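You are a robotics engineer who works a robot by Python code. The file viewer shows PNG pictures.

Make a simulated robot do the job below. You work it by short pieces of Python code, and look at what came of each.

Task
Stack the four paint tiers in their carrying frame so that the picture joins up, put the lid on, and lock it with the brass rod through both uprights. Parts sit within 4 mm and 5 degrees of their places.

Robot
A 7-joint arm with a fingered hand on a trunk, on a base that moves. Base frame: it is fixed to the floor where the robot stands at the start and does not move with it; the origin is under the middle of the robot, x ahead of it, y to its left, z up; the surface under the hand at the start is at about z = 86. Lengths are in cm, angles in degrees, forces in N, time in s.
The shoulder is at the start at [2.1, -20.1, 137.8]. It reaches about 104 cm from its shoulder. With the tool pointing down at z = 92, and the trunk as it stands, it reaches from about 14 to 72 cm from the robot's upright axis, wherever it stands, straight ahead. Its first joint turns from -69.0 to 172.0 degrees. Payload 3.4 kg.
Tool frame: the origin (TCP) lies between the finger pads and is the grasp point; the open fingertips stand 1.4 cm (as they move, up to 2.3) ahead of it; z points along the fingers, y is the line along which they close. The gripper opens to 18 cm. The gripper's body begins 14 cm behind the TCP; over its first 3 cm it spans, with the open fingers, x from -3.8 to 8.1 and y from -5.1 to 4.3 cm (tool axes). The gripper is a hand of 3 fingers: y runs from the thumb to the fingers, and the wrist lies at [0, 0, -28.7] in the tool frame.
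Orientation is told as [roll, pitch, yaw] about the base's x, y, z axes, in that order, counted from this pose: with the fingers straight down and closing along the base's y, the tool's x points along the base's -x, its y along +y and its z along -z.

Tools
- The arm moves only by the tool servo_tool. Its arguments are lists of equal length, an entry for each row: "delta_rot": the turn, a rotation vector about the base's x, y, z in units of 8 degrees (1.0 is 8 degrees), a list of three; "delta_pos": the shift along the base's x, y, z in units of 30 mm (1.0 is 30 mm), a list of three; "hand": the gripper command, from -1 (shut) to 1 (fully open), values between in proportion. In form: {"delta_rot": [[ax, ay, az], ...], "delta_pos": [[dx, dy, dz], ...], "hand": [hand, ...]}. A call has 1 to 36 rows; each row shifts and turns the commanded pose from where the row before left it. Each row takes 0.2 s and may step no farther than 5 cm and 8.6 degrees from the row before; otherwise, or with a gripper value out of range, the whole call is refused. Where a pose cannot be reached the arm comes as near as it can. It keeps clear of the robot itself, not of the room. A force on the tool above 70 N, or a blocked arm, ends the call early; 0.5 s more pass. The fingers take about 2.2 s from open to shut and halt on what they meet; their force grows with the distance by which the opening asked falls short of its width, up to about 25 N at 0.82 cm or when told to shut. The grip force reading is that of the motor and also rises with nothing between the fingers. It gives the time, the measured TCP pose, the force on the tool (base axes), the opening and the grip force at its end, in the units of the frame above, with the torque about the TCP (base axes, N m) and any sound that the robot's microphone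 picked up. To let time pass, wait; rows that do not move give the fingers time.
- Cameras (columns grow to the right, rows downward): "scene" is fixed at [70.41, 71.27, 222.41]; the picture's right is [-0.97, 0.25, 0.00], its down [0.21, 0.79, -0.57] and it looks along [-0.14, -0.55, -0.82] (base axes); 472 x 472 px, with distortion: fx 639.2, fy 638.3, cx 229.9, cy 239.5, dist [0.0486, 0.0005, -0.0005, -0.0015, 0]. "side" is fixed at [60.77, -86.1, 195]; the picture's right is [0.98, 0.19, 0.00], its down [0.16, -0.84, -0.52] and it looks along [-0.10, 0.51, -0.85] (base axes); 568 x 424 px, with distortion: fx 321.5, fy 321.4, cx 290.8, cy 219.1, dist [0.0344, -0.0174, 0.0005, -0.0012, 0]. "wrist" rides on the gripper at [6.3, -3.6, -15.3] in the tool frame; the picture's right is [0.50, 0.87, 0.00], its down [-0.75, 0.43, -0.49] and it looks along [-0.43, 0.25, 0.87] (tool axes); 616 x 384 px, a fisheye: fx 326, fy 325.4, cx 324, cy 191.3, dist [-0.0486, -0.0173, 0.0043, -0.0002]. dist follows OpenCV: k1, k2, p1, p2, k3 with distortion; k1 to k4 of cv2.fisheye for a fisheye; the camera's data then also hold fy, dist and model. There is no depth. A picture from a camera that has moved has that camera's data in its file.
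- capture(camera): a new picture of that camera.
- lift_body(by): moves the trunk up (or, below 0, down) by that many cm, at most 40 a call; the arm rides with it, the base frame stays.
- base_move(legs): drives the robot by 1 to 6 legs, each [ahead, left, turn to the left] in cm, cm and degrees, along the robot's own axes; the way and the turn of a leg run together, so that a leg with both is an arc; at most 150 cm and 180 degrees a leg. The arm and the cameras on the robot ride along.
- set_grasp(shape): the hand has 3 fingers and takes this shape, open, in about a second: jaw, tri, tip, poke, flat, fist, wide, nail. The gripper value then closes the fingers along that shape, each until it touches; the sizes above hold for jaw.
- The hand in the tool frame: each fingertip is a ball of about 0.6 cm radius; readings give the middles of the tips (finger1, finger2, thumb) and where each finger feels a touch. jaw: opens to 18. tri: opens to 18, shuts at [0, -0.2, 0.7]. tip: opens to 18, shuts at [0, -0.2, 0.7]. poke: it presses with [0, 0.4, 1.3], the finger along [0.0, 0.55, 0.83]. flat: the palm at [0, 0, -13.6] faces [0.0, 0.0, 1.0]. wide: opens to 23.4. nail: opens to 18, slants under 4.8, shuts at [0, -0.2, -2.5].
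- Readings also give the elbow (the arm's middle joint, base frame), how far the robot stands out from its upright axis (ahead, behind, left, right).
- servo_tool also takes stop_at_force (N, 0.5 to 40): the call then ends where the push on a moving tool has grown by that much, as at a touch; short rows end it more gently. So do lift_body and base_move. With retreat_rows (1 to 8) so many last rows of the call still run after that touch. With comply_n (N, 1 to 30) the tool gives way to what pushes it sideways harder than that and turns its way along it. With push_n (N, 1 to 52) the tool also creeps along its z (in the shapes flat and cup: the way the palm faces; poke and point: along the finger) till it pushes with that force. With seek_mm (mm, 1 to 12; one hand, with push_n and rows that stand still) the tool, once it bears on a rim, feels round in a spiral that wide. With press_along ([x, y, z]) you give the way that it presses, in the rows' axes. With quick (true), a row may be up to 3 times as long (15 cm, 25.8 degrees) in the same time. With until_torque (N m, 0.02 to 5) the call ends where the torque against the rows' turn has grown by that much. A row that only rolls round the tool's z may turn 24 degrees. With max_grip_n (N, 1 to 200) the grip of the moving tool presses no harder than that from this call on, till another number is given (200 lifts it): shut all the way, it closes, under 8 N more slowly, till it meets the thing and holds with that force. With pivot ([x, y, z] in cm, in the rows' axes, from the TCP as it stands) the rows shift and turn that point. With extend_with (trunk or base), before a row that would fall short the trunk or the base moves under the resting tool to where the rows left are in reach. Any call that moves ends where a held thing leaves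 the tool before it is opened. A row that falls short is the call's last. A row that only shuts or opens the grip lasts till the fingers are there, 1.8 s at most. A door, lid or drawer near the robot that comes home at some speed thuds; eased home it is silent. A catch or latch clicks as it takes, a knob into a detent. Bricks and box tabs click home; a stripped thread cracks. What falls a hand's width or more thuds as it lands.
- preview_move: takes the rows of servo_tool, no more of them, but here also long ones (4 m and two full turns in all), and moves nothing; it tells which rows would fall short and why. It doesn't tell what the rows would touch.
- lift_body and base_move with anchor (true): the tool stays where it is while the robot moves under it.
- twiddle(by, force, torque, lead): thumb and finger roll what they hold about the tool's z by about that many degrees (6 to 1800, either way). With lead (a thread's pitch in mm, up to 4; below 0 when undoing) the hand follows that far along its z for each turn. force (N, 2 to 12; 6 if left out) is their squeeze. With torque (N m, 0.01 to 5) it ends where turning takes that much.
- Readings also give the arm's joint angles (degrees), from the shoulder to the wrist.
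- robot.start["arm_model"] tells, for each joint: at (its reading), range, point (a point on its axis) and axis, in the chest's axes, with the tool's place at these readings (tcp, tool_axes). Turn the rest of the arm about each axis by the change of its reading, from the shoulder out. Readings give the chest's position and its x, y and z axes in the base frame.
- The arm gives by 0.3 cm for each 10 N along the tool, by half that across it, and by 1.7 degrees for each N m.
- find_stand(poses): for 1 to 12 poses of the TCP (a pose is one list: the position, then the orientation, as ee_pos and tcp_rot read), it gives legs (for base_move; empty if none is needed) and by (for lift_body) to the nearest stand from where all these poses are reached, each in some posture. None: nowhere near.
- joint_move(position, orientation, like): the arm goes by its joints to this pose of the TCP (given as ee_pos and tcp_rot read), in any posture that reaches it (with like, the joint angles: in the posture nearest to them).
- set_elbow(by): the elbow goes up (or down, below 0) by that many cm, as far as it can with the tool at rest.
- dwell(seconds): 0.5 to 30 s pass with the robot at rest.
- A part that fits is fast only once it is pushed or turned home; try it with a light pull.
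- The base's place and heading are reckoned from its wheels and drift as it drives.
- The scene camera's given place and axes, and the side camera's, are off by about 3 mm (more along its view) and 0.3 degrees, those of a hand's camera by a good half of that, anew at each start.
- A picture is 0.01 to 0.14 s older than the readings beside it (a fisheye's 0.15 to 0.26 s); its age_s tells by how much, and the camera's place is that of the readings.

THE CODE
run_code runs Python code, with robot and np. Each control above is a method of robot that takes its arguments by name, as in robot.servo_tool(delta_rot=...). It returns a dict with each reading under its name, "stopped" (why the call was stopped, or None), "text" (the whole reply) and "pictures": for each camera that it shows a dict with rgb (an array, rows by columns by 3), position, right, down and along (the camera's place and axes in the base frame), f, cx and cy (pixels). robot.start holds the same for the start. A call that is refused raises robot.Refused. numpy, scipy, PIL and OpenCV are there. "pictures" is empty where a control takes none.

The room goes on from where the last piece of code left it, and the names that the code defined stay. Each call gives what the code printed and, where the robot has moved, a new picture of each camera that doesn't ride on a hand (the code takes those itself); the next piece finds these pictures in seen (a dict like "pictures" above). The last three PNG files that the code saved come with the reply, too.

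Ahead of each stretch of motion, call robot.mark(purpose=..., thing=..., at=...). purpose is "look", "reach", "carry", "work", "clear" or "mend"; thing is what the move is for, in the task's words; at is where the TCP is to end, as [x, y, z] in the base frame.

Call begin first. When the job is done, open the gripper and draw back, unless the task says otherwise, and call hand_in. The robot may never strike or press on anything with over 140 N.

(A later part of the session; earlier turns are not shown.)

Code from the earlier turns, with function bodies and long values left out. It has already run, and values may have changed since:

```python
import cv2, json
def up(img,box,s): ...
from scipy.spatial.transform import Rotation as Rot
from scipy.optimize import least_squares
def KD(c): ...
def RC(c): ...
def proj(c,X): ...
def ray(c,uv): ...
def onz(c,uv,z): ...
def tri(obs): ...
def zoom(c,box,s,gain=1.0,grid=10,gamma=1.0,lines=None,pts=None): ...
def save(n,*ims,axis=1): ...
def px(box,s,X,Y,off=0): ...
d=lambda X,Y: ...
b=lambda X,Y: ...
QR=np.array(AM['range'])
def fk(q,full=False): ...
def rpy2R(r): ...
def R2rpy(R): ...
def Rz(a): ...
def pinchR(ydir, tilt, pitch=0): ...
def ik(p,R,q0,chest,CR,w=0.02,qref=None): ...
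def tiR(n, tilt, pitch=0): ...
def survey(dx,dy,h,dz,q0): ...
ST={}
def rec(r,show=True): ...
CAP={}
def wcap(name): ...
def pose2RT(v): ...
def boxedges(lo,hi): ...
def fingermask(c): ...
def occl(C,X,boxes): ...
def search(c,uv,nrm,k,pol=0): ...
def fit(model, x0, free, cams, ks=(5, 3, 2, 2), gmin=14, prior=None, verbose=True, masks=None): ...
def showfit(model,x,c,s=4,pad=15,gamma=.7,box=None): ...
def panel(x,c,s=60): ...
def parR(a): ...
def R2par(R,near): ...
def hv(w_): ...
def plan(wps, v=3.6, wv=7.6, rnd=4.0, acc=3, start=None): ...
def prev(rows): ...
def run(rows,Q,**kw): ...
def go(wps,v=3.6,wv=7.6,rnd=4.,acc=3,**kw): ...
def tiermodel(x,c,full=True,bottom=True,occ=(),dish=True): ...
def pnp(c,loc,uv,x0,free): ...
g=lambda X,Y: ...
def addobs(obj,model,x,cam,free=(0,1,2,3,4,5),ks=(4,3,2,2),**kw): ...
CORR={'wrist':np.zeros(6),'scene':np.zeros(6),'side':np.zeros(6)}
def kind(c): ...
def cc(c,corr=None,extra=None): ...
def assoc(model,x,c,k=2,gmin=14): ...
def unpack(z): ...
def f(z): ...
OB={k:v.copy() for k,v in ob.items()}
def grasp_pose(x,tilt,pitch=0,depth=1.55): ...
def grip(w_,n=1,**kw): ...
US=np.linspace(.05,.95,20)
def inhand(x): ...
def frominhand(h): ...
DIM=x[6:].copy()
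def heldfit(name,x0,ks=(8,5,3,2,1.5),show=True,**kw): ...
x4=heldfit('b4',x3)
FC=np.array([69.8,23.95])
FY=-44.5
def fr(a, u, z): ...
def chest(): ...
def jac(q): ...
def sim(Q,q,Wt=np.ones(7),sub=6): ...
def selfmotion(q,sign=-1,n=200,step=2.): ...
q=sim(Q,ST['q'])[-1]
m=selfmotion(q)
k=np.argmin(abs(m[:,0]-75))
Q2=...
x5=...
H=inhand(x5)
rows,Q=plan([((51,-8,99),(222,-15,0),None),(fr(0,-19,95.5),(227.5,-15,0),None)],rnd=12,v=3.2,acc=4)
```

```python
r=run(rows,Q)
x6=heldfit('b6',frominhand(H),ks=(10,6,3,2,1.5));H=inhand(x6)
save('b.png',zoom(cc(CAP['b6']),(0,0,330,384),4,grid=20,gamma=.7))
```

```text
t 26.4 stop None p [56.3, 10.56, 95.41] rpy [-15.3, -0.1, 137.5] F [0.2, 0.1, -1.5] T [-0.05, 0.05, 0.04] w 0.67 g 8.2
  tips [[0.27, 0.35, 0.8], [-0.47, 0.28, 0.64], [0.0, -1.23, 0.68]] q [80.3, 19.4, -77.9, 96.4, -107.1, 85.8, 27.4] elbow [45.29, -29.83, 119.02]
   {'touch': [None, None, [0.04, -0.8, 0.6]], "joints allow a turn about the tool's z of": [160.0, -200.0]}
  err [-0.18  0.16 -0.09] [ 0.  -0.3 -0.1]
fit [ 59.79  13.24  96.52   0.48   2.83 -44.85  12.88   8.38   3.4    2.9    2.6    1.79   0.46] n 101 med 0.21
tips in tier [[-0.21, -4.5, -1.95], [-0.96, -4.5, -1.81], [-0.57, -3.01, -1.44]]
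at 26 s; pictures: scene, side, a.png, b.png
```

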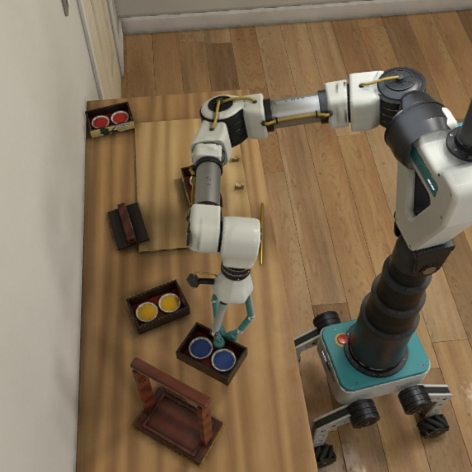

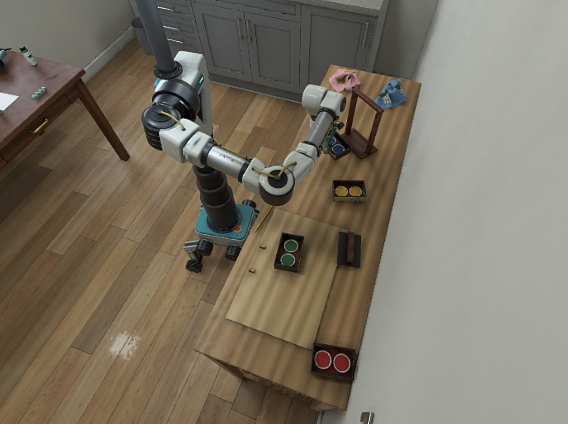

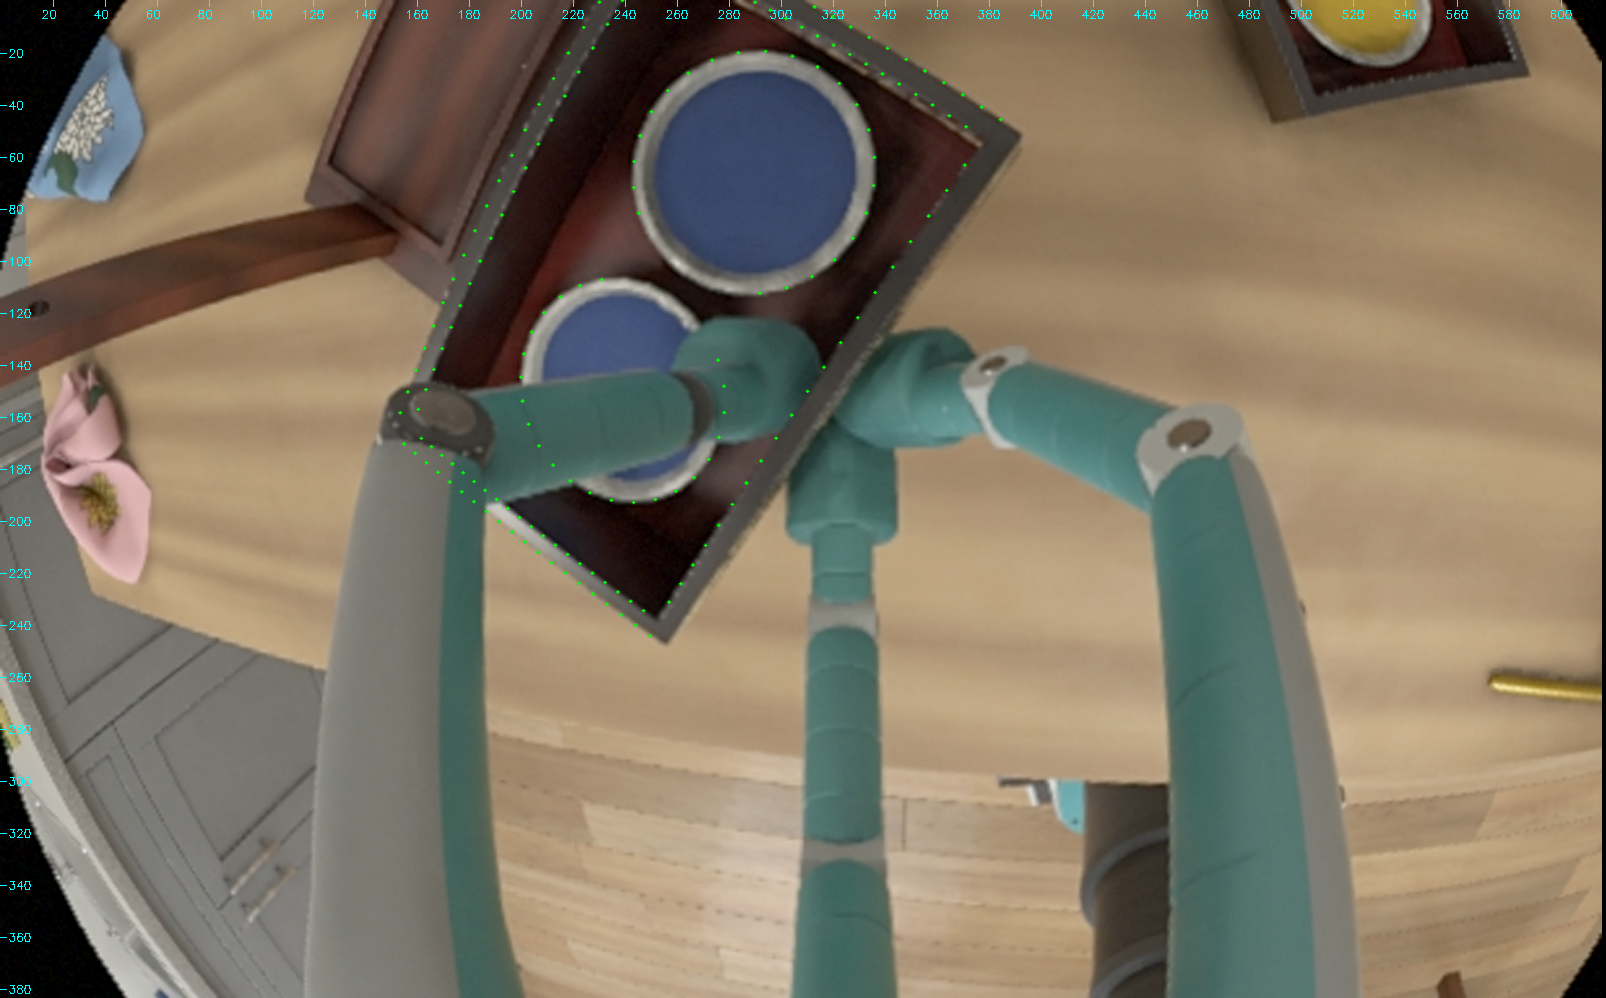

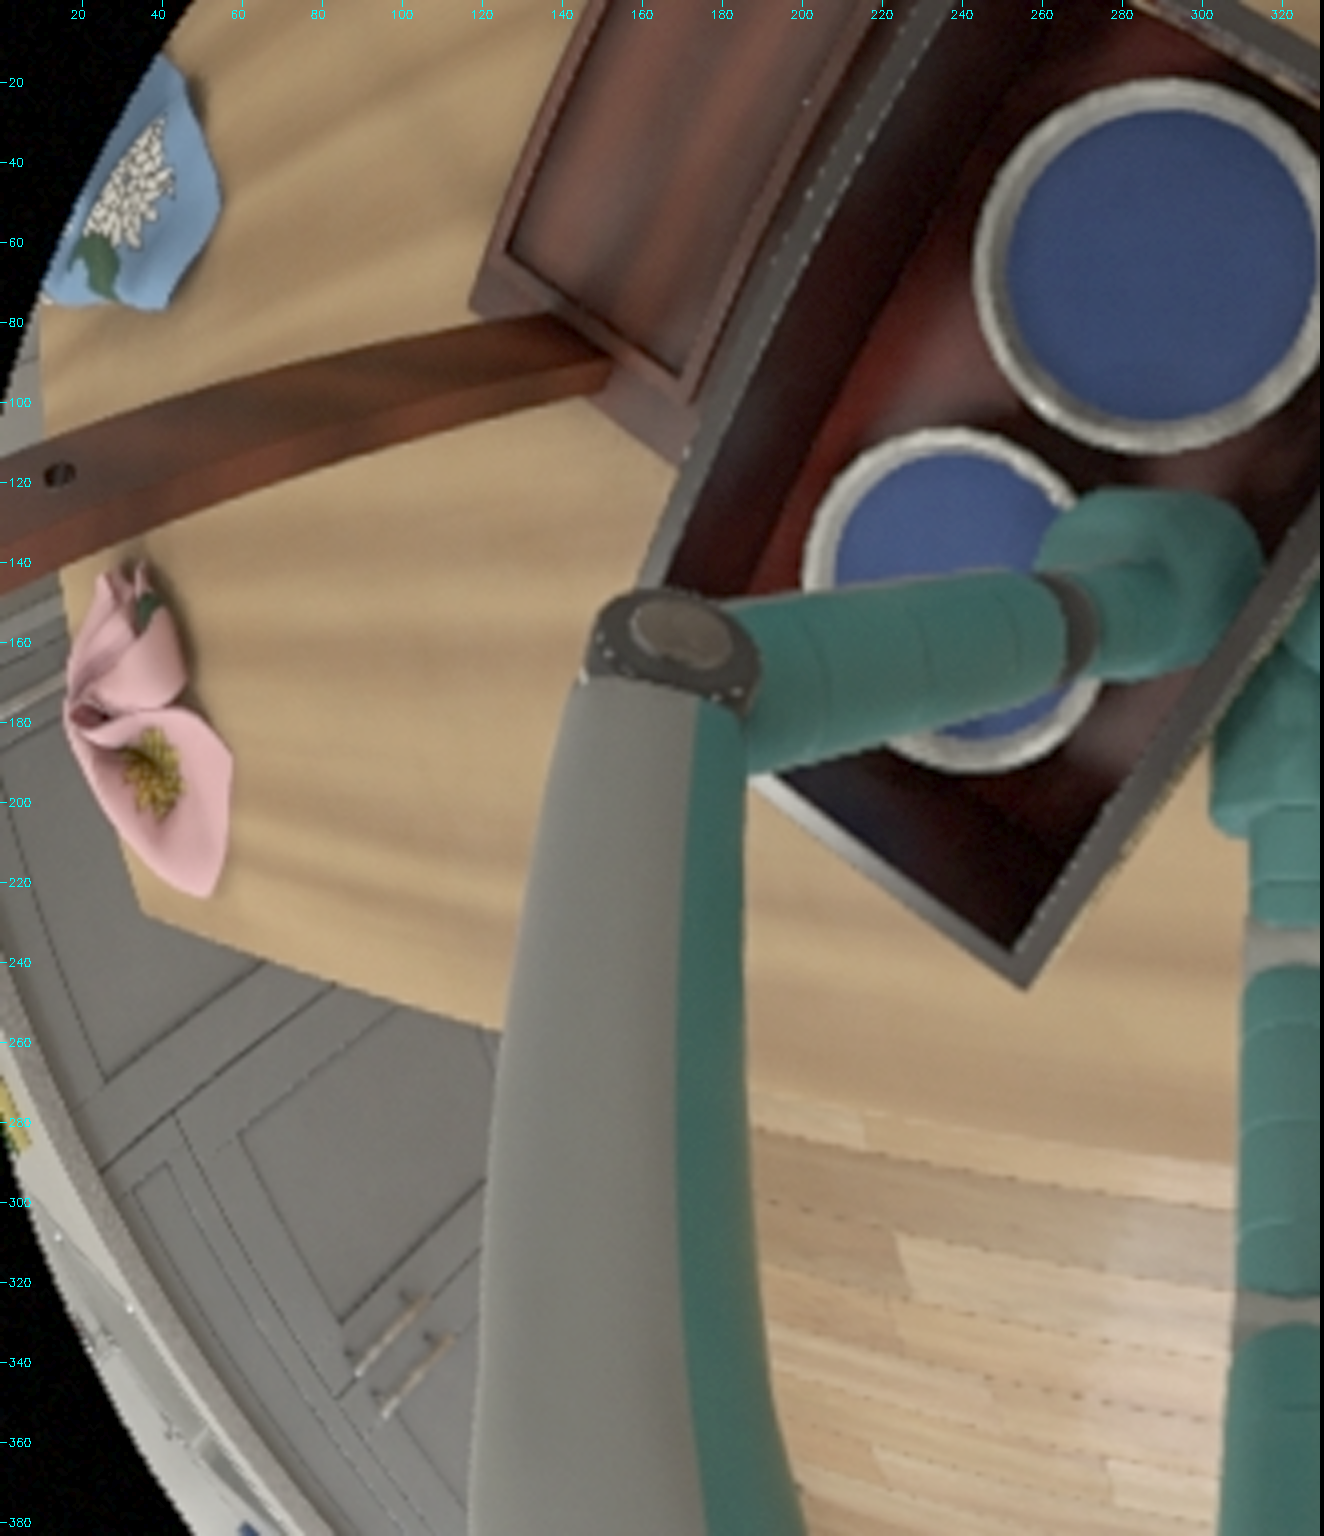

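```python
CAP['S6']=dict(seen['scene']);CAP['D6']=dict(seen['side'])
# frame x: pose6, Lb,Wb,Hb, Lr,Wr,hr,tr, ai,tu,wu, zh,th,Lh,Wh
def fboxes(x):
    Lb,Wb,Hb,Lr,Wr,hr,tr,ai,tu,wu,zh,th,Lh,Wh=x[6:20]
    return [([-Lb/2,-Wb/2,-Hb],[Lb/2,Wb/2,0]),([-ai-tu,-wu/2,0],[-ai,wu/2,zh]),([ai,-wu/2,0],[ai+tu,wu/2,zh]),([-Lh/2,-Wh/2,zh],[Lh/2,Wh/2,zh+th])]
def framemodel(x,c,full=True,occ=(),parts=(0,1,2,3,4)):
    R,t=pose2RT(x);C=(c['position']-t)@R;X=[];Tg=[];V=[];Po=[];n=len(US);bs=fboxes(x)
    for bi,(lo,hi) in enumerate(bs):
        for a_,b_,n0,n1 in boxedges(lo,hi):
            X.append(a_+US[:,None]*(b_-a_))
            if full:
                Tg.append(np.tile((b_-a_)/np.linalg.norm(b_-a_),(n,1)));f0=(C-a_)@n0>0;f1=(C-a_)@n1>0
                ok=(f0!=f1) and bi in parts
                if bi==0 and (a_[2]<-.1): ok=False
                if bi==0 and a_[2]>-.1 and f0 and f1 and 0 in parts: ok=False
                if bi in(1,2) and abs(a_[2]-b_[2])<.1: ok=False
                V.append(np.full(n,ok));Po.append(np.tile(n0+n1,(n,1)))
    Lr,Wr,hr,tr=x[9:13]
    for a_,b_,n0,n1 in boxedges([-Lr/2+tr,-Wr/2+tr,0],[Lr/2-tr,Wr/2-tr,hr]):
        if n1[2]>0:
            X.append(a_+US[:,None]*(b_-a_))
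            if full: Tg.append(np.tile((b_-a_)/np.linalg.norm(b_-a_),(n,1)));V.append(np.full(n,4 in parts and (np.linalg.norm(C)<40 or kind(c)=='scene')));Po.append(np.tile(n0,(n,1)))
    for a_,b_,n0,n1 in boxedges([-Lr/2,-Wr/2,0],[Lr/2,Wr/2,hr]):
        if n1[2]>0:
            X.append(a_+US[:,None]*(b_-a_))
            if full: Tg.append(np.tile((b_-a_)/np.linalg.norm(b_-a_),(n,1)));V.append(np.full(n,4 in parts and (np.linalg.norm(C)<40 or kind(c)=='scene')));Po.append(np.tile(-n0,(n,1)))
    X=np.concatenate(X)@R.T+t
    if not full: return (X,)
    V=np.concatenate(V);V&=~occl(c['position'],X,[(R,t,np.array(lo)+.06,np.array(hi)-.06) for lo,hi in bs]+list(occ)+list(c.get('occ',[])))
    return X,np.concatenate(Tg)@R.T,V,np.concatenate(Po)@R.T
def tbox(x,m=.15):
    R,t=pose2RT(x);return (R,t,[-DIM[0]/2-m,-DIM[1]/2-m,-DIM[2]-m],[DIM[0]/2+m,DIM[1]/2+m,m])
CAP['b6']['occ']=[tbox(x6)]
a=lambda X,Y:px((120,345),8,X,Y); b=lambda X,Y:px((325,75),10,X,Y,924); g=lambda X,Y:px((0,0),4,X,Y)
def fpt(x,k,sa,su):
    Lb,Wb,Hb,Lr,Wr,hr,tr,ai,tu,wu,zh,th,Lh,Wh=x[6:20]
    return {'b':[sa*Lb/2,su*Wb/2,0],'ri':[sa*(Lr/2-tr),su*(Wr/2-tr),hr],'ro':[sa*Lr/2,su*Wr/2,hr],'ui':[sa*ai,su*wu/2,0],'uo':[sa*(ai+tu),su*wu/2,0],'h':[sa*Lh/2,su*Wh/2,zh+th],'hi':[sa*ai,0,x[20]],'ho':[sa*(ai+tu),0,x[20]]}[k]
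MP=[('S0','b',1,1,a(108,635)),('S0','b',1,-1,a(317,338)),('S0','b',-1,-1,a(823,625)),('S0','b',-1,1,a(638,955)),
('D0','b',1,1,b(1450,745)),('D0','b',1,-1,b(1283,838)),('D0','b',-1,-1,b(1054,620)),('D0','b',-1,1,b(1212,533)),
('S0','h',1,1,a(82,160)),('S0','h',1,-1,a(128,97)),('S0','h',-1,-1,a(728,425)),('S0','h',-1,1,a(685,497)),('D0','h',1,1,b(1515,350)),('D0','h',1,-1,b(1475,372)),('D0','h',-1,-1,b(1198,128)),('D0','h',-1,1,b(1245,105)),
('S0','ro',1,-1,a(348,395)),('S0','ro',1,1,a(175,640)),('S0','ro',-1,1,a(595,888)),('S0','hi',1,0,a(195,285)),('S0','ho',-1,0,a(697,562)),('D0','ho',1,0,b(1441,511)),
('b6','b',-1,1,g(468,305)),('b6','ri',-1,1,g(507,253)),('b6','ri',-1,-1,g(683,378)),('b6','ro',-1,-1,g(690,403)),('b6','ro',-1,1,g(492,262)),('b6','ui',-1,-1,g(612,357)),('b6','uo',-1,-1,g(603,388)),('b6','ui',-1,1,g(550,315)),('b6','hi',-1,0,g(59,474))]
F=np.r_[69.8,23.95,87.4,0,0,-44.5,16.3,9.7,1.2,12.88,8.38,.3,.46,6.8,1.,2.6,23,1.,16.6,2.1,16.]
free=[0,1,2,5,6,7,9,10,11,12,13,14,15,16,18,19,20]
def f(z):
    y=F.copy();y[free]=z;R,t=pose2RT(y)
    return np.r_[np.concatenate([proj(cc(CAP[v]),R@fpt(y,k,sa,su)+t)[0]-uv for v,k,sa,su,uv in MP]),(y[11]-.3)/.2,(y[16]-23)/5]
s=least_squares(f,F[free]);F[free]=s.x;print(F);print(s.fun.round(1))
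ims=[showfit(framemodel,F,cc(CAP[v]),sc) for v,sc in [('S0',6),('D0',7)]];save('a.png',*ims)
save('b.png',showfit(framemodel,F,cc(CAP['b6']),6,box=(0,0,240,160)),np.concatenate([cv2.resize(showfit(framemodel,F,cc(CAP[v]),6),(480,560)) for v in('b5','b0','start')],1),axis=0)
```

```text
[ 69.72  24.08  87.26   0.     0.   -44.6   16.17   9.73   1.2   12.59   8.22   0.17   0.46   6.51   0.94   2.54  22.71   1.    16.44   1.93  15.63]
[ 0.2  0.8 -0.5  0.1 -0.7  0.2 -1.5 -0.5 -0.   0.   0.1 -0.   0.1 -0.1  0.5  0.1 -0.7 -0.6 -0.5 -1.  -0.6 -0.2 -0.8 -0.2  0.4  0.1  0.6 -0.2  0.5  1.1 -0.5
  1.7  0.5 -0.6  0.7  1.  -1.6 -0.   0.5  0.7 -1.7  0.6 -0.3  0.1 -0.9  1.2  0.4  0.1 -0.5  0.3 -0.8  0.6  0.5  0.1  0.5  0.1 -0.3  0.6  1.2 -0.4  0.1  1.
 -0.6 -0.1]
at 26 s; pictures: a.png, b.png
```

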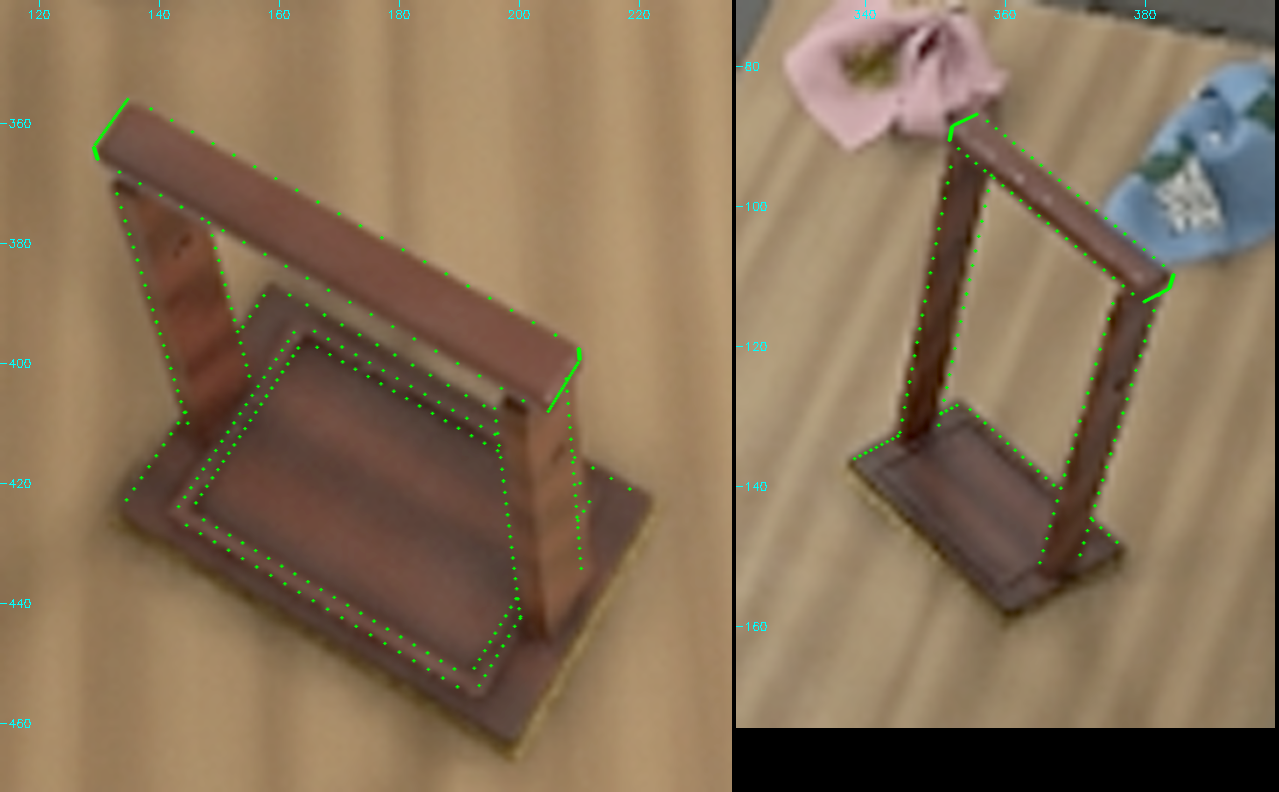

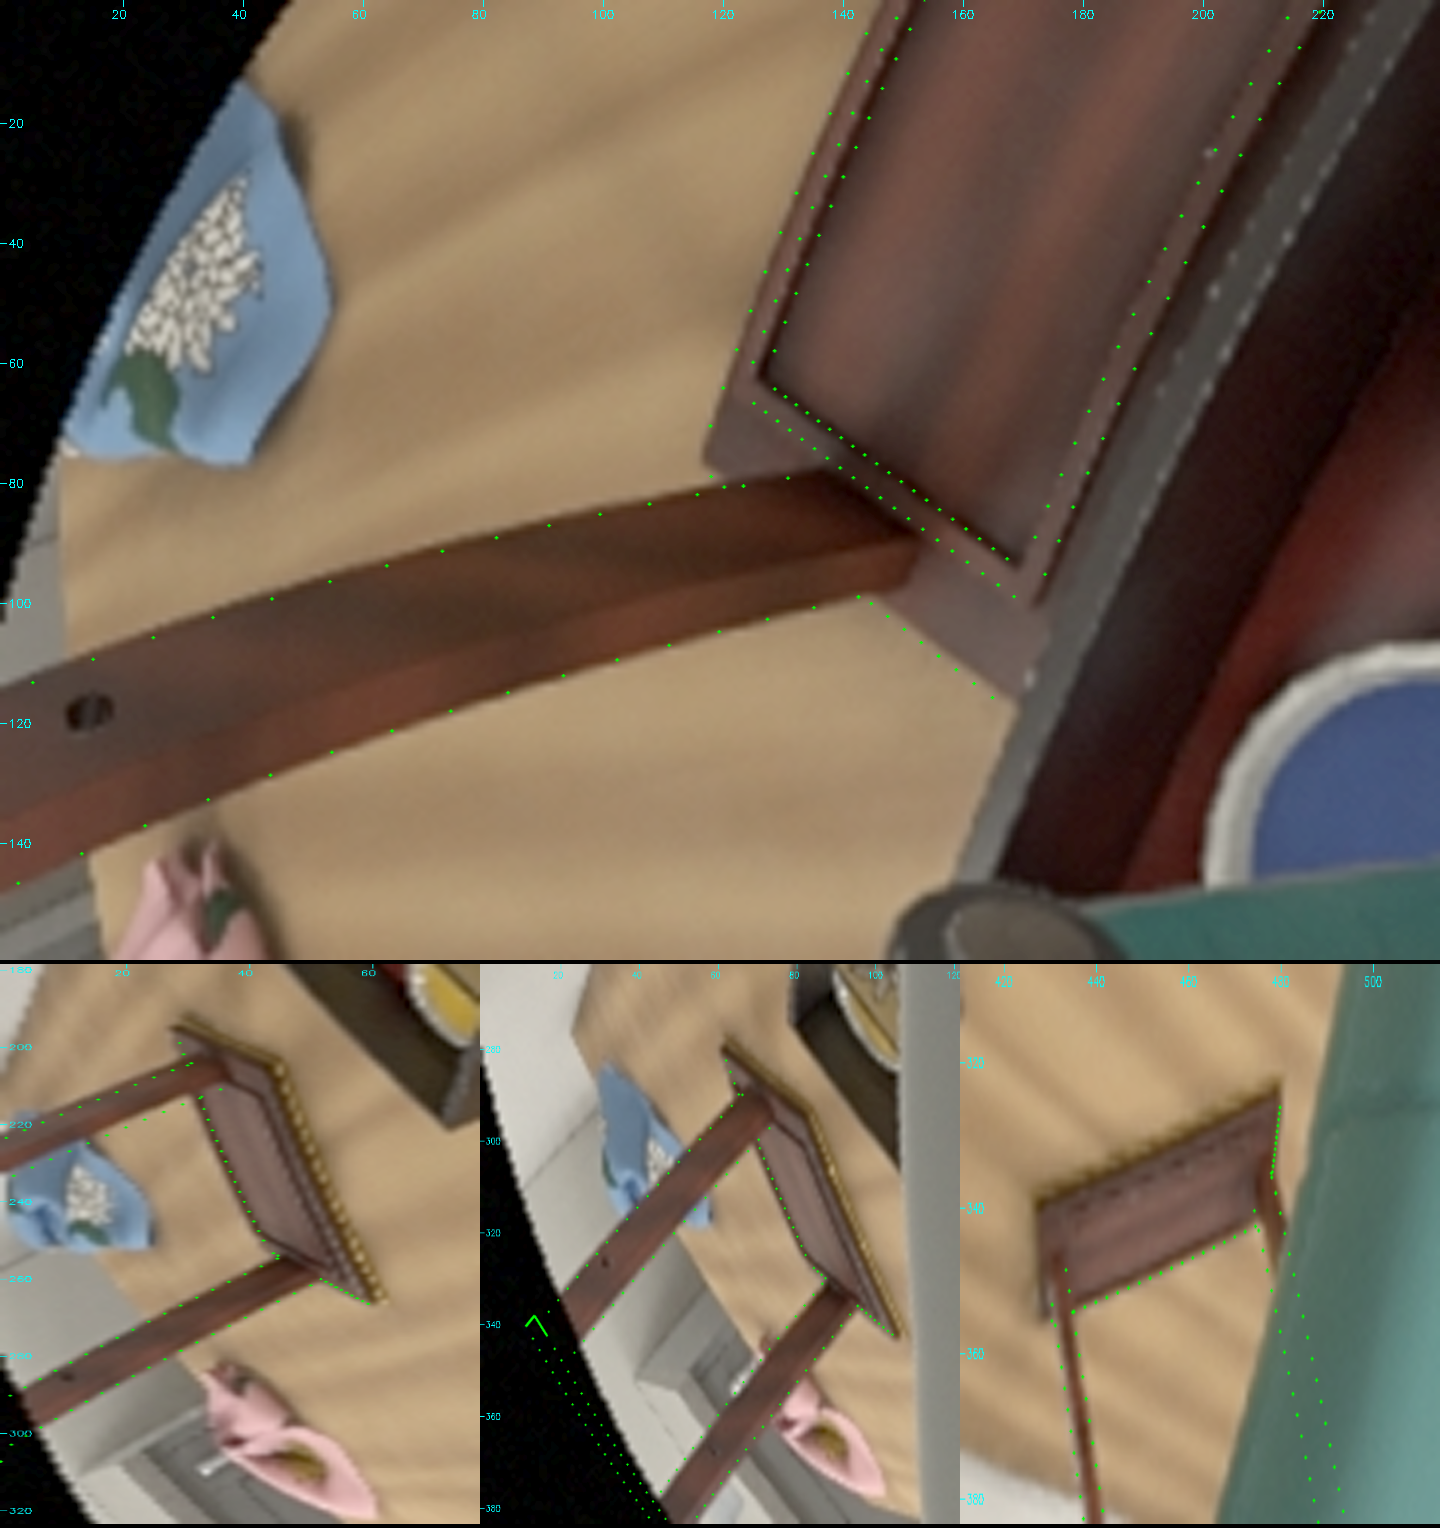

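```python
PV={};PS={}   # parameter values and priors (mean,sigma); sigma 0 = fixed
def setp(n,v,s,m=None):
    PV[n]=np.array(v,float);PS[n]=(np.array(v if m is None else m,float),np.broadcast_to(np.array(s,float),PV[n].shape).copy())
for k in CORR: setp(k,CORR[k],.17 if k=='wrist' else .3,np.zeros(6))
setp('tdim',DIM,.3)
MOD={}
def addobj(n,model,dimname,x,s=(3,3,3,0,0,5)): MOD[n]=(model,dimname);setp(n,x,s)
def xof(o): return np.r_[PV[o],PV[MOD[o][1]]]
def camof(v):
    if 'ex_'+v not in PV and kind(CAP[v])=='wrist': setp('ex_'+v,np.zeros(6),[.03]*3+[.04]*3)
    return cc(CAP[v],PV,PV.get('ex_'+v))
setp('ex_start',np.zeros(6),[.2,.2,.05,.05,.05,.2])
AS={}
def locassoc(o,v,k0=2.5):
    model=MOD[o][0];c=camof(v);x=xof(o);R=RC(c);CAP[v].setdefault('fm',fingermask(CAP[v]));
    for k in(k0,1.5):
        idx,q,n=assoc(model,x,c,k)
        if len(idx)<8: return
        def f(z):
            y=x.copy();y[:3]+=z[:3]@R;y[5]+=z[3];return np.r_[((proj(c,model(y,c,False)[0][idx])-q)*n).sum(1),z[:2]*2,z[2]*4,z[3]*2]
        z=least_squares(f,np.zeros(4),loss='soft_l1',f_scale=.4).x;x[:3]+=z[:3]@R;x[5]+=z[3]
    AS[o,v]=assoc(model,x,c,1.25)
EXTRA=[]   # (names, residual function)
def BA(iters=5,keys=None,fixed=()):
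    blocks=[]
    for (o,v),(idx,q,n) in AS.items():
        if keys is not None and (o,v) not in keys: continue
        if len(idx)<4: continue
        camof(v);names=[o,MOD[o][1],kind(CAP[v])]+(['ex_'+v] if 'ex_'+v in PV else [])
        wt=min(1,np.sqrt(40/len(idx)))/.4
        def f(o=o,v=v,idx=idx,q=q,n=n):
            c=camof(v);return ((proj(c,MOD[o][0](xof(o),c,False)[0][idx])-q)*n).sum(1)
        blocks.append((names,f,wt,.4))
    blocks+=[(nm,f,1,None) for nm,f in EXTRA]
    used=sorted({n for b in blocks for n in b[0]}-set(fixed));ix={}
    for n in used:
        for j in range(len(PV[n])):
            if PS[n][1][j]>0: ix[n,j]=len(ix)
    for it in range(iters):
        A=np.zeros((len(ix),)*2);g=np.zeros(len(ix));allr=[]
        for names,f,wt,sc in blocks:
            r=f();cols=[(n,j) for n in names for j in range(len(PV[n])) if (n,j) in ix];J=np.zeros((len(r),len(cols)))
            if not cols: continue
            for k,(n,j) in enumerate(cols):
                PV[n][j]+=1e-3;J[:,k]=(f()-r)/1e-3;PV[n][j]-=1e-3
            w_=wt**2/(1+(r/sc)**2) if sc else np.ones(len(r));ii=[ix[c_] for c_ in cols]
            A[np.ix_(ii,ii)]+=J.T@(J*w_[:,None]);g[ii]+=J.T@(w_*r)
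            if sc: allr.append(r)
        for (n,j),i in ix.items(): A[i,i]+=PS[n][1][j]**-2;g[i]+=(PV[n][j]-PS[n][0][j])*PS[n][1][j]**-2
        d=-np.linalg.solve(A,g)
        for (n,j),i in ix.items(): PV[n][j]+=d[i]
    sd=np.sqrt(np.diag(np.linalg.inv(A)));ST['sd']={n:np.array([sd[ix[n,j]] if (n,j) in ix else 0 for j in range(len(PV[n]))]) for n in used}
    print('BA med',np.median(abs(np.concatenate(allr))).round(3),'step',abs(d).max().round(3))
def reassoc(keys=None,k=1.25):
    for o,v in list(AS):
        if keys is None or (o,v) in keys: AS[o,v]=assoc(MOD[o][0],xof(o),camof(v),k)
def rep(*ns):
    for n in ns: print(n,PV[n],'sd',ST['sd'].get(n))
for o in 'GYR': addobj(o,tiermodel,'tdim',OB[o])
addobj('B',tiermodel,'tdim',OB['B'],3);addobj('B6',tiermodel,'tdim',x6[:6],3)
setp('fdim',F[6:],[.5,.5,0,.3,.3,.15,.1,.4,.2,.3,.5,.3,.5,.3,.5]);addobj('F',framemodel,'fdim',F[:6])
fm_=np.zeros((472,472),bool);fm_[300:352,205:260]=True;CAP['S6']['xm']=fm_
for v in('b5',):CAP[v]['occ']=[tbox(x5)]
def blackmask(c):
    m=cv2.dilate((c['rgb'].max(2)<12).astype(np.uint8)*(np.hypot(*np.meshgrid(np.arange(616)-324,np.arange(384)-191))>300).astype(np.uint8),np.ones((11,11),np.uint8))>0
    g=np.zeros((384,616),np.uint8);cv2.fillPoly(g,[np.array([(140,145),(195,145),(195,384),(105,384)]),np.array([(435,150),(490,150),(530,384),(445,384)])],1)
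    return m,g>0
for v in('b0','b1','b3','b5','b6'):
    m,g_=blackmask(CAP[v]);CAP[v]['xm']=m|(g_ if v in('b3','b5','b6') else False)
for o,vs in [('G',('start','s1','S0','D0','b0','b1','b3')),('B',('start','s1','S0','D0','b0','b1')),('Y',('start','s1','S0','D0','b5','b6')),('R',('S0','D0')),('B6',('b6','S6')),('F',('S0','D0','b6','b5','b0','b3'))]:
    for v in vs: locassoc(o,v)
def mp():
    y=xof('F');R,t=pose2RT(y);return np.concatenate([proj(camof(v),R@fpt(y,k,sa,su)+t)[0]-uv for v,k,sa,su,uv in MP if k!='h'])/1.0
EXTRA[:]=[(['F','fdim','wrist','scene','side','ex_b6'],mp),(['Y','R'],lambda:np.array([(PV['Y'][2]-PV['R'][2])/.02]))]
for i in range(3): BA(3);reassoc()
BA(4);rep('wrist','scene','side','tdim','fdim','F','B6','G','Y','R','ex_b6')
save('a.png',showfit(framemodel,xof('F'),camof('S0'),6),showfit(tiermodel,xof('B6'),camof('S6'),8))
save('b.png',showfit(framemodel,xof('F'),camof('b6'),6,box=(0,0,240,160)))
```

```text
BA med 0.202 step 0.085
BA med 0.188 step 0.027
BA med 0.193 step 0.036
BA med 0.189 step 0.037
wrist [ 0.01  0.26  0.02  0.08 -0.21  0.04] sd [0.04 0.07 0.13 0.04 0.04 0.04]
scene [ 0.1   0.05 -0.25  0.08  0.01 -0.2 ] sd [0.15 0.18 0.16 0.06 0.05 0.06]
side [ 0.11 -0.22  0.72  0.05  0.13  0.03] sd [0.2  0.2  0.15 0.09 0.1  0.06]
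tdim [12.87  8.36  3.61  2.88  2.61  1.89  0.49] sd [0.02 0.01 0.02 0.01 0.01 0.02 0.01]
fdim [16.24  9.75  1.2  12.86  8.36  0.26  0.38  6.63  0.99  2.68 22.36  1.18 16.54  1.84 15.61] sd [0.07 0.09 0.   0.07 0.05 0.05 0.04 0.03 0.06 0.08 0.11 0.13 0.06 0.06 0.1 ]
F [ 69.7   24.1   87.34   0.     0.   -44.27] sd [0.06 0.07 0.15 0.   0.   0.15]
B6 [ 59.62  13.38  96.64   1.     2.45 -44.68] sd [0.05 0.05 0.14 0.33 0.28 0.13]
G [ 50.38 -36.72  91.28   0.     0.    89.32] sd [0.03 0.03 0.14 0.   0.   0.13]
Y [68.55 -4.49 90.04  0.    0.   10.58] sd [0.04 0.05 0.14 0.   0.   0.12]
R [ 70.25 -69.25  90.04   0.     0.   182.44] sd [0.06 0.06 0.14 0.   0.   0.4 ]
ex_b6 [ 0.    0.01  0.02  0.02 -0.01  0.01] sd [0.03 0.03 0.03 0.04 0.04 0.03]
at 26 s; pictures: a.png, b.png
```

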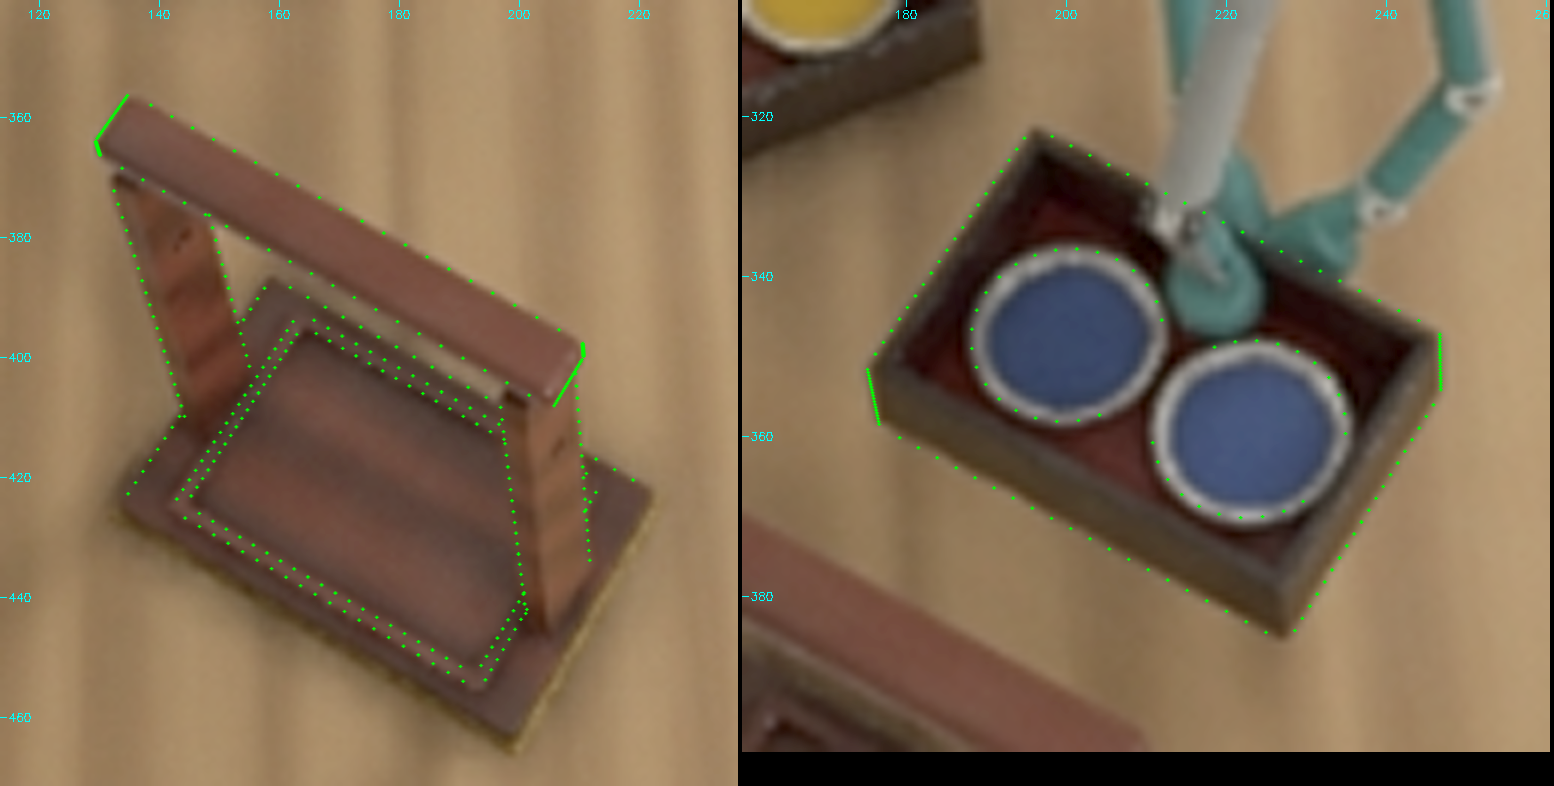

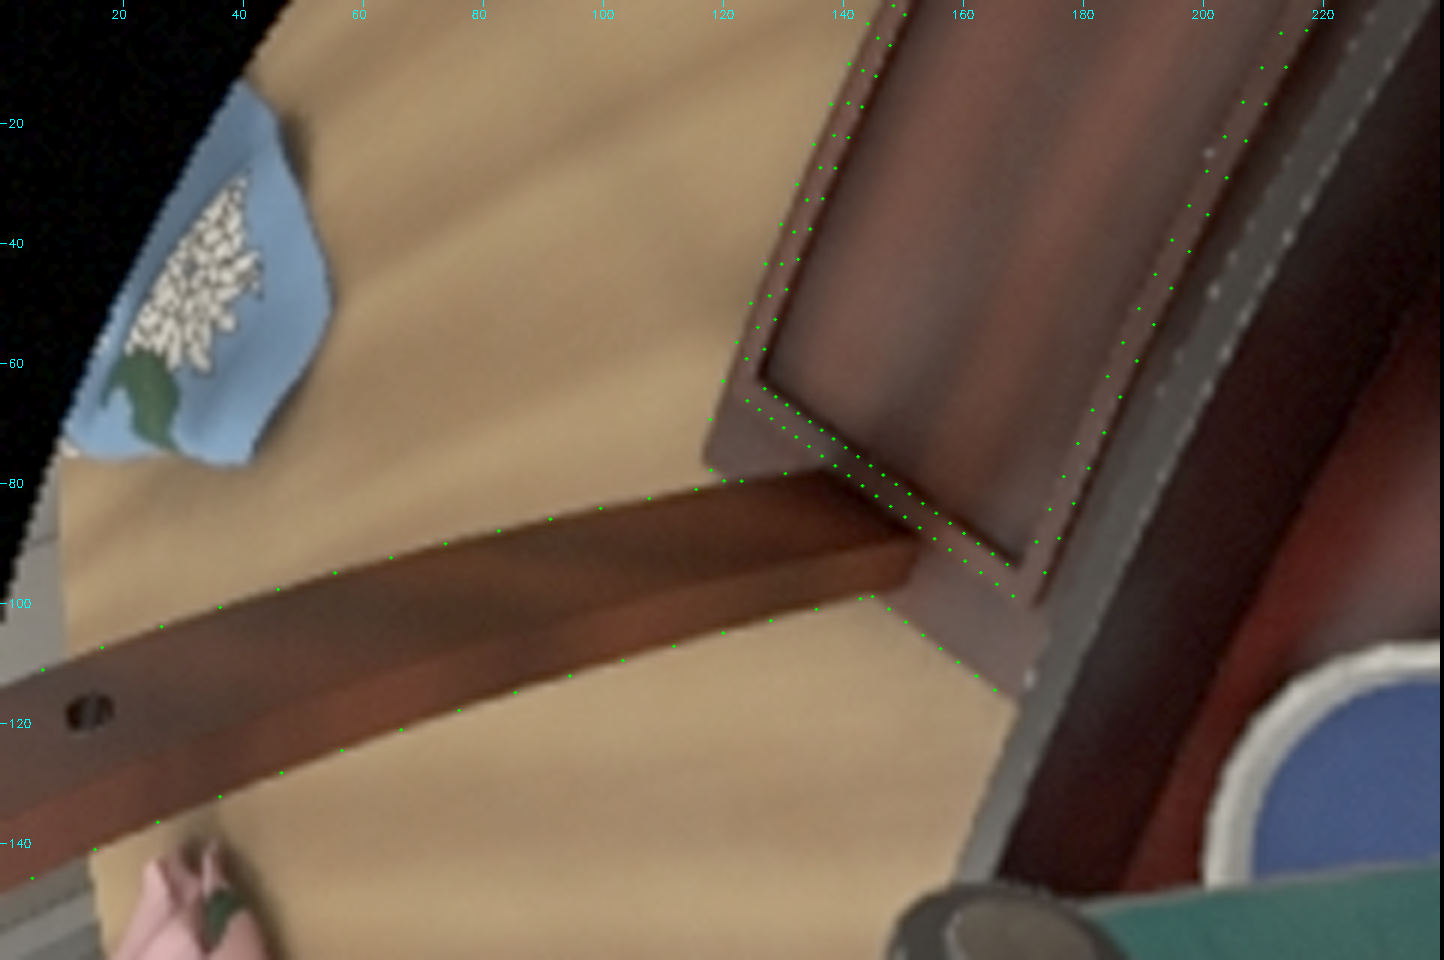

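```python
def sync():
    global DIM,FC,FY,FZ
    for k in CORR: CORR[k]=PV[k].copy()
    DIM=PV['tdim'].copy();FC=PV['F'][:2].copy();FY=PV['F'][5];FZ=PV['F'][2]
sync()
def toolfor(a,u,z,H,roll=0,pitch=0,dyaw=0):
    R,t=pose2RT(np.r_[fr(a,u,z),roll,pitch,FY+dyaw]);Rt=R@H[0].T
    return t-Rt@H[1],R2par(Rt,ST['yd'])
def infr(x):
    return np.r_[Rz(FY)[:2,:2].T@(x[:2]-FC),x[2]-FZ,x[3],x[4],(x[5]-FY+180)%360-180]
H=inhand(PV['B6']);print(infr(PV['B6']))
p,a=toolfor(0,-7.2,92.7,H,roll=1);print(p,a)
r=go([(p,a,None)],v=1.8,acc=2)
x7=heldfit('b7',frominhand(H),ks=(5,3,2,1.5),show=False);print(infr(x7))
c=CAP['b7'];c['occ']=[tbox(x7)];m,g_=blackmask(c);c['xm']=m|g_
save('a.png',showfit(lambda x,c:[np.concatenate(k) for k in zip(framemodel(xof('F'),c),tiermodel(x7,c))],None,cc(c),4,box=(0,0,420,300)))
```

```text
[  0.26 -14.72   9.3    1.     2.45  -0.41]
[61.42 16.06 91.45] [227.92 -15.21   2.35]
t 28.2 stop None p [61.4, 16.07, 91.46] rpy [-15.1, 2.1, 138.0] F [0.4, -0.7, -1.6] T [-0.03, 0.03, 0.0] w 0.67 g 7.8
  tips [[0.43, 0.27, 0.65], [-0.47, 0.28, 0.64], [0.0, -1.23, 0.68]] q [79.2, 9.4, -80.5, 80.7, -111.2, 81.9, 21.7] elbow [45.79, -23.34, 117.76]
   {'touch': [None, None, [0.05, -0.75, 0.58]], "joints allow a turn about the tool's z of": [180.0, -190.0]}
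  err [-0.02  0.01  0.01] [ 0.08  0.11 -0.25]
fit [ 64.48  19.13  92.77   1.35  -0.87 -44.63  12.87   8.36   3.61   2.88   2.61   1.89   0.49] n 100 med 0.27
tips in tier [[0.39, -4.46, -1.9], [-0.51, -4.52, -1.91], [-0.12, -3.02, -1.58]]
[-0.28 -7.2   5.43  1.35 -0.87 -0.36]
at 28 s; pictures: scene, side, a.png
```

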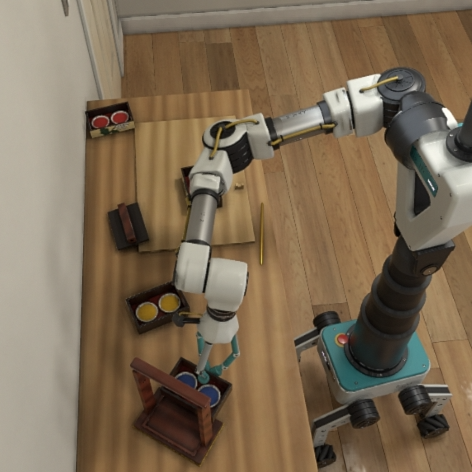

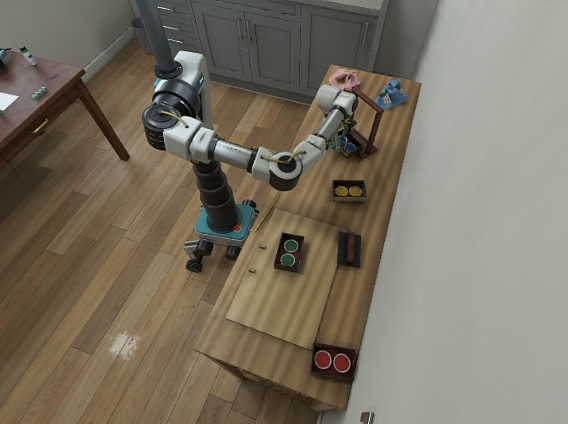

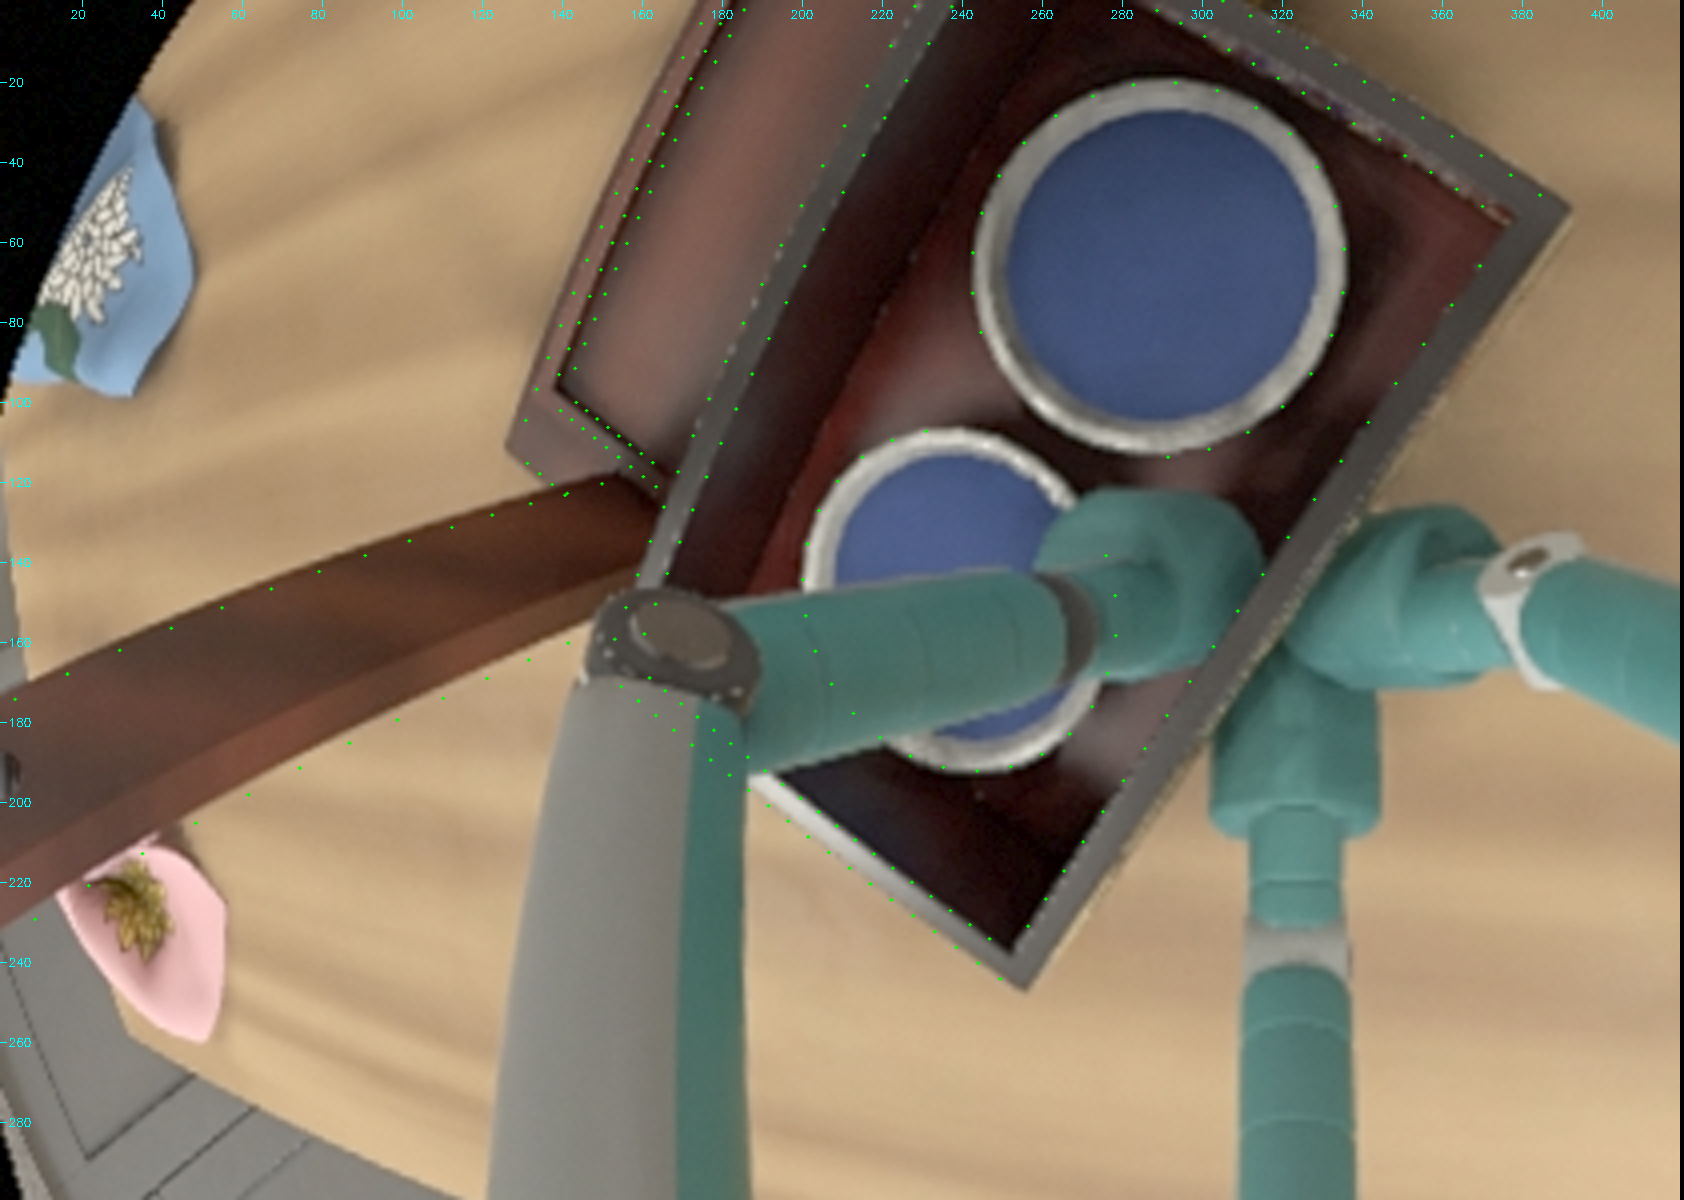

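```python
CAP['S7']=dict(seen['scene']);CAP['D7']=dict(seen['side'])
for n in list(PV):
    if n.startswith('ex_') and n!='ex_start': PS[n][1][:]=[.08]*3+[.1]*3
def camof(v):
    if 'ex_'+v not in PV and kind(CAP[v])=='wrist': setp('ex_'+v,np.zeros(6),[.08]*3+[.1]*3)
    return cc(CAP[v],PV,PV.get('ex_'+v))
addobj('B7',tiermodel,'tdim',x7[:6],3)
R_,t_=pose2RT(xof('F'));CAP['S7']['occ']=[tbox(x7)]
def tmocc(x,c,full=True): return tiermodel(x,c,full,occ=c.get('tocc',()))
MOD['B7']=(tmocc,'tdim');CAP['S7']['tocc']=[(R_,t_,np.array(lo)-.4,np.array(hi)+.4) for lo,hi in fboxes(xof('F'))[1:]]
locassoc('F','b7',5);locassoc('B7','b7');locassoc('B7','S7')
for i in range(3): BA(3);reassoc()
BA(4);rep('wrist','scene','tdim','fdim','F','B6','B7','ex_b6','ex_b7','ex_b0','ex_b1','ex_b3','ex_b5')
sync();print(infr(PV['B7']))
both=lambda o:(lambda x,c:[np.concatenate(k) for k in zip(framemodel(xof('F'),c),MOD[o][0](xof(o),c))])
save('a.png',showfit(both('B7'),None,camof('b7'),4,box=(0,0,420,300)))
save('b.png',showfit(both('B7'),None,camof('S7'),9,box=(120,345,245,472)))
```

```text
BA med 0.174 step 0.067
BA med 0.166 step 0.034
BA med 0.166 step 0.092
BA med 0.163 step 0.073
wrist [ 0.07  0.2   0.03  0.17 -0.12 -0.02] sd [0.07 0.09 0.13 0.05 0.06 0.07]
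scene [-0.02  0.03 -0.51  0.1  -0.03 -0.23] sd [0.17 0.18 0.18 0.06 0.06 0.07]
tdim [12.88  8.37  3.68  2.88  2.61  1.87  0.49] sd [0.02 0.01 0.02 0.01 0.01 0.02 0.01]
fdim [16.29  9.72  1.2  12.99  8.45  0.32  0.46  6.65  0.97  2.74 22.34  1.18 16.57  1.84 15.62] sd [0.07 0.08 0.   0.05 0.03 0.05 0.02 0.03 0.05 0.06 0.12 0.13 0.06 0.06 0.1 ]
F [ 69.82  24.15  87.39   0.     0.   -44.33] sd [0.08 0.09 0.16 0.   0.   0.14]
B6 [ 59.7   13.41  96.68   1.03   2.66 -44.74] sd [0.07 0.08 0.16 0.34 0.29 0.14]
B7 [ 64.5   18.94  92.63   0.76   0.38 -44.16] sd [0.08 0.08 0.16 0.35 0.31 0.16]
ex_b6 [ 0.04  0.06  0.12  0.08 -0.07  0.02] sd [0.05 0.06 0.05 0.08 0.07 0.05]
ex_b7 [-0.06 -0.09 -0.06 -0.08  0.1   0.07] sd [0.06 0.06 0.05 0.09 0.07 0.08]
ex_b0 [ 0.12 -0.08 -0.06 -0.04 -0.04 -0.04] sd [0.05 0.04 0.04 0.06 0.07 0.04]
ex_b1 [ 0.   -0.02  0.11  0.03  0.01 -0.06] sd [0.05 0.04 0.04 0.08 0.08 0.05]
ex_b3 [-0.1   0.07 -0.13 -0.06  0.1   0.01] sd [0.06 0.04 0.05 0.06 0.08 0.05]
ex_b5 [-0.04  0.02  0.02 -0.02  0.06 -0.04] sd [0.06 0.07 0.07 0.06 0.08 0.05]
[-0.16 -7.44  5.24  0.76  0.38  0.18]
at 28 s; pictures: a.png, b.png
```

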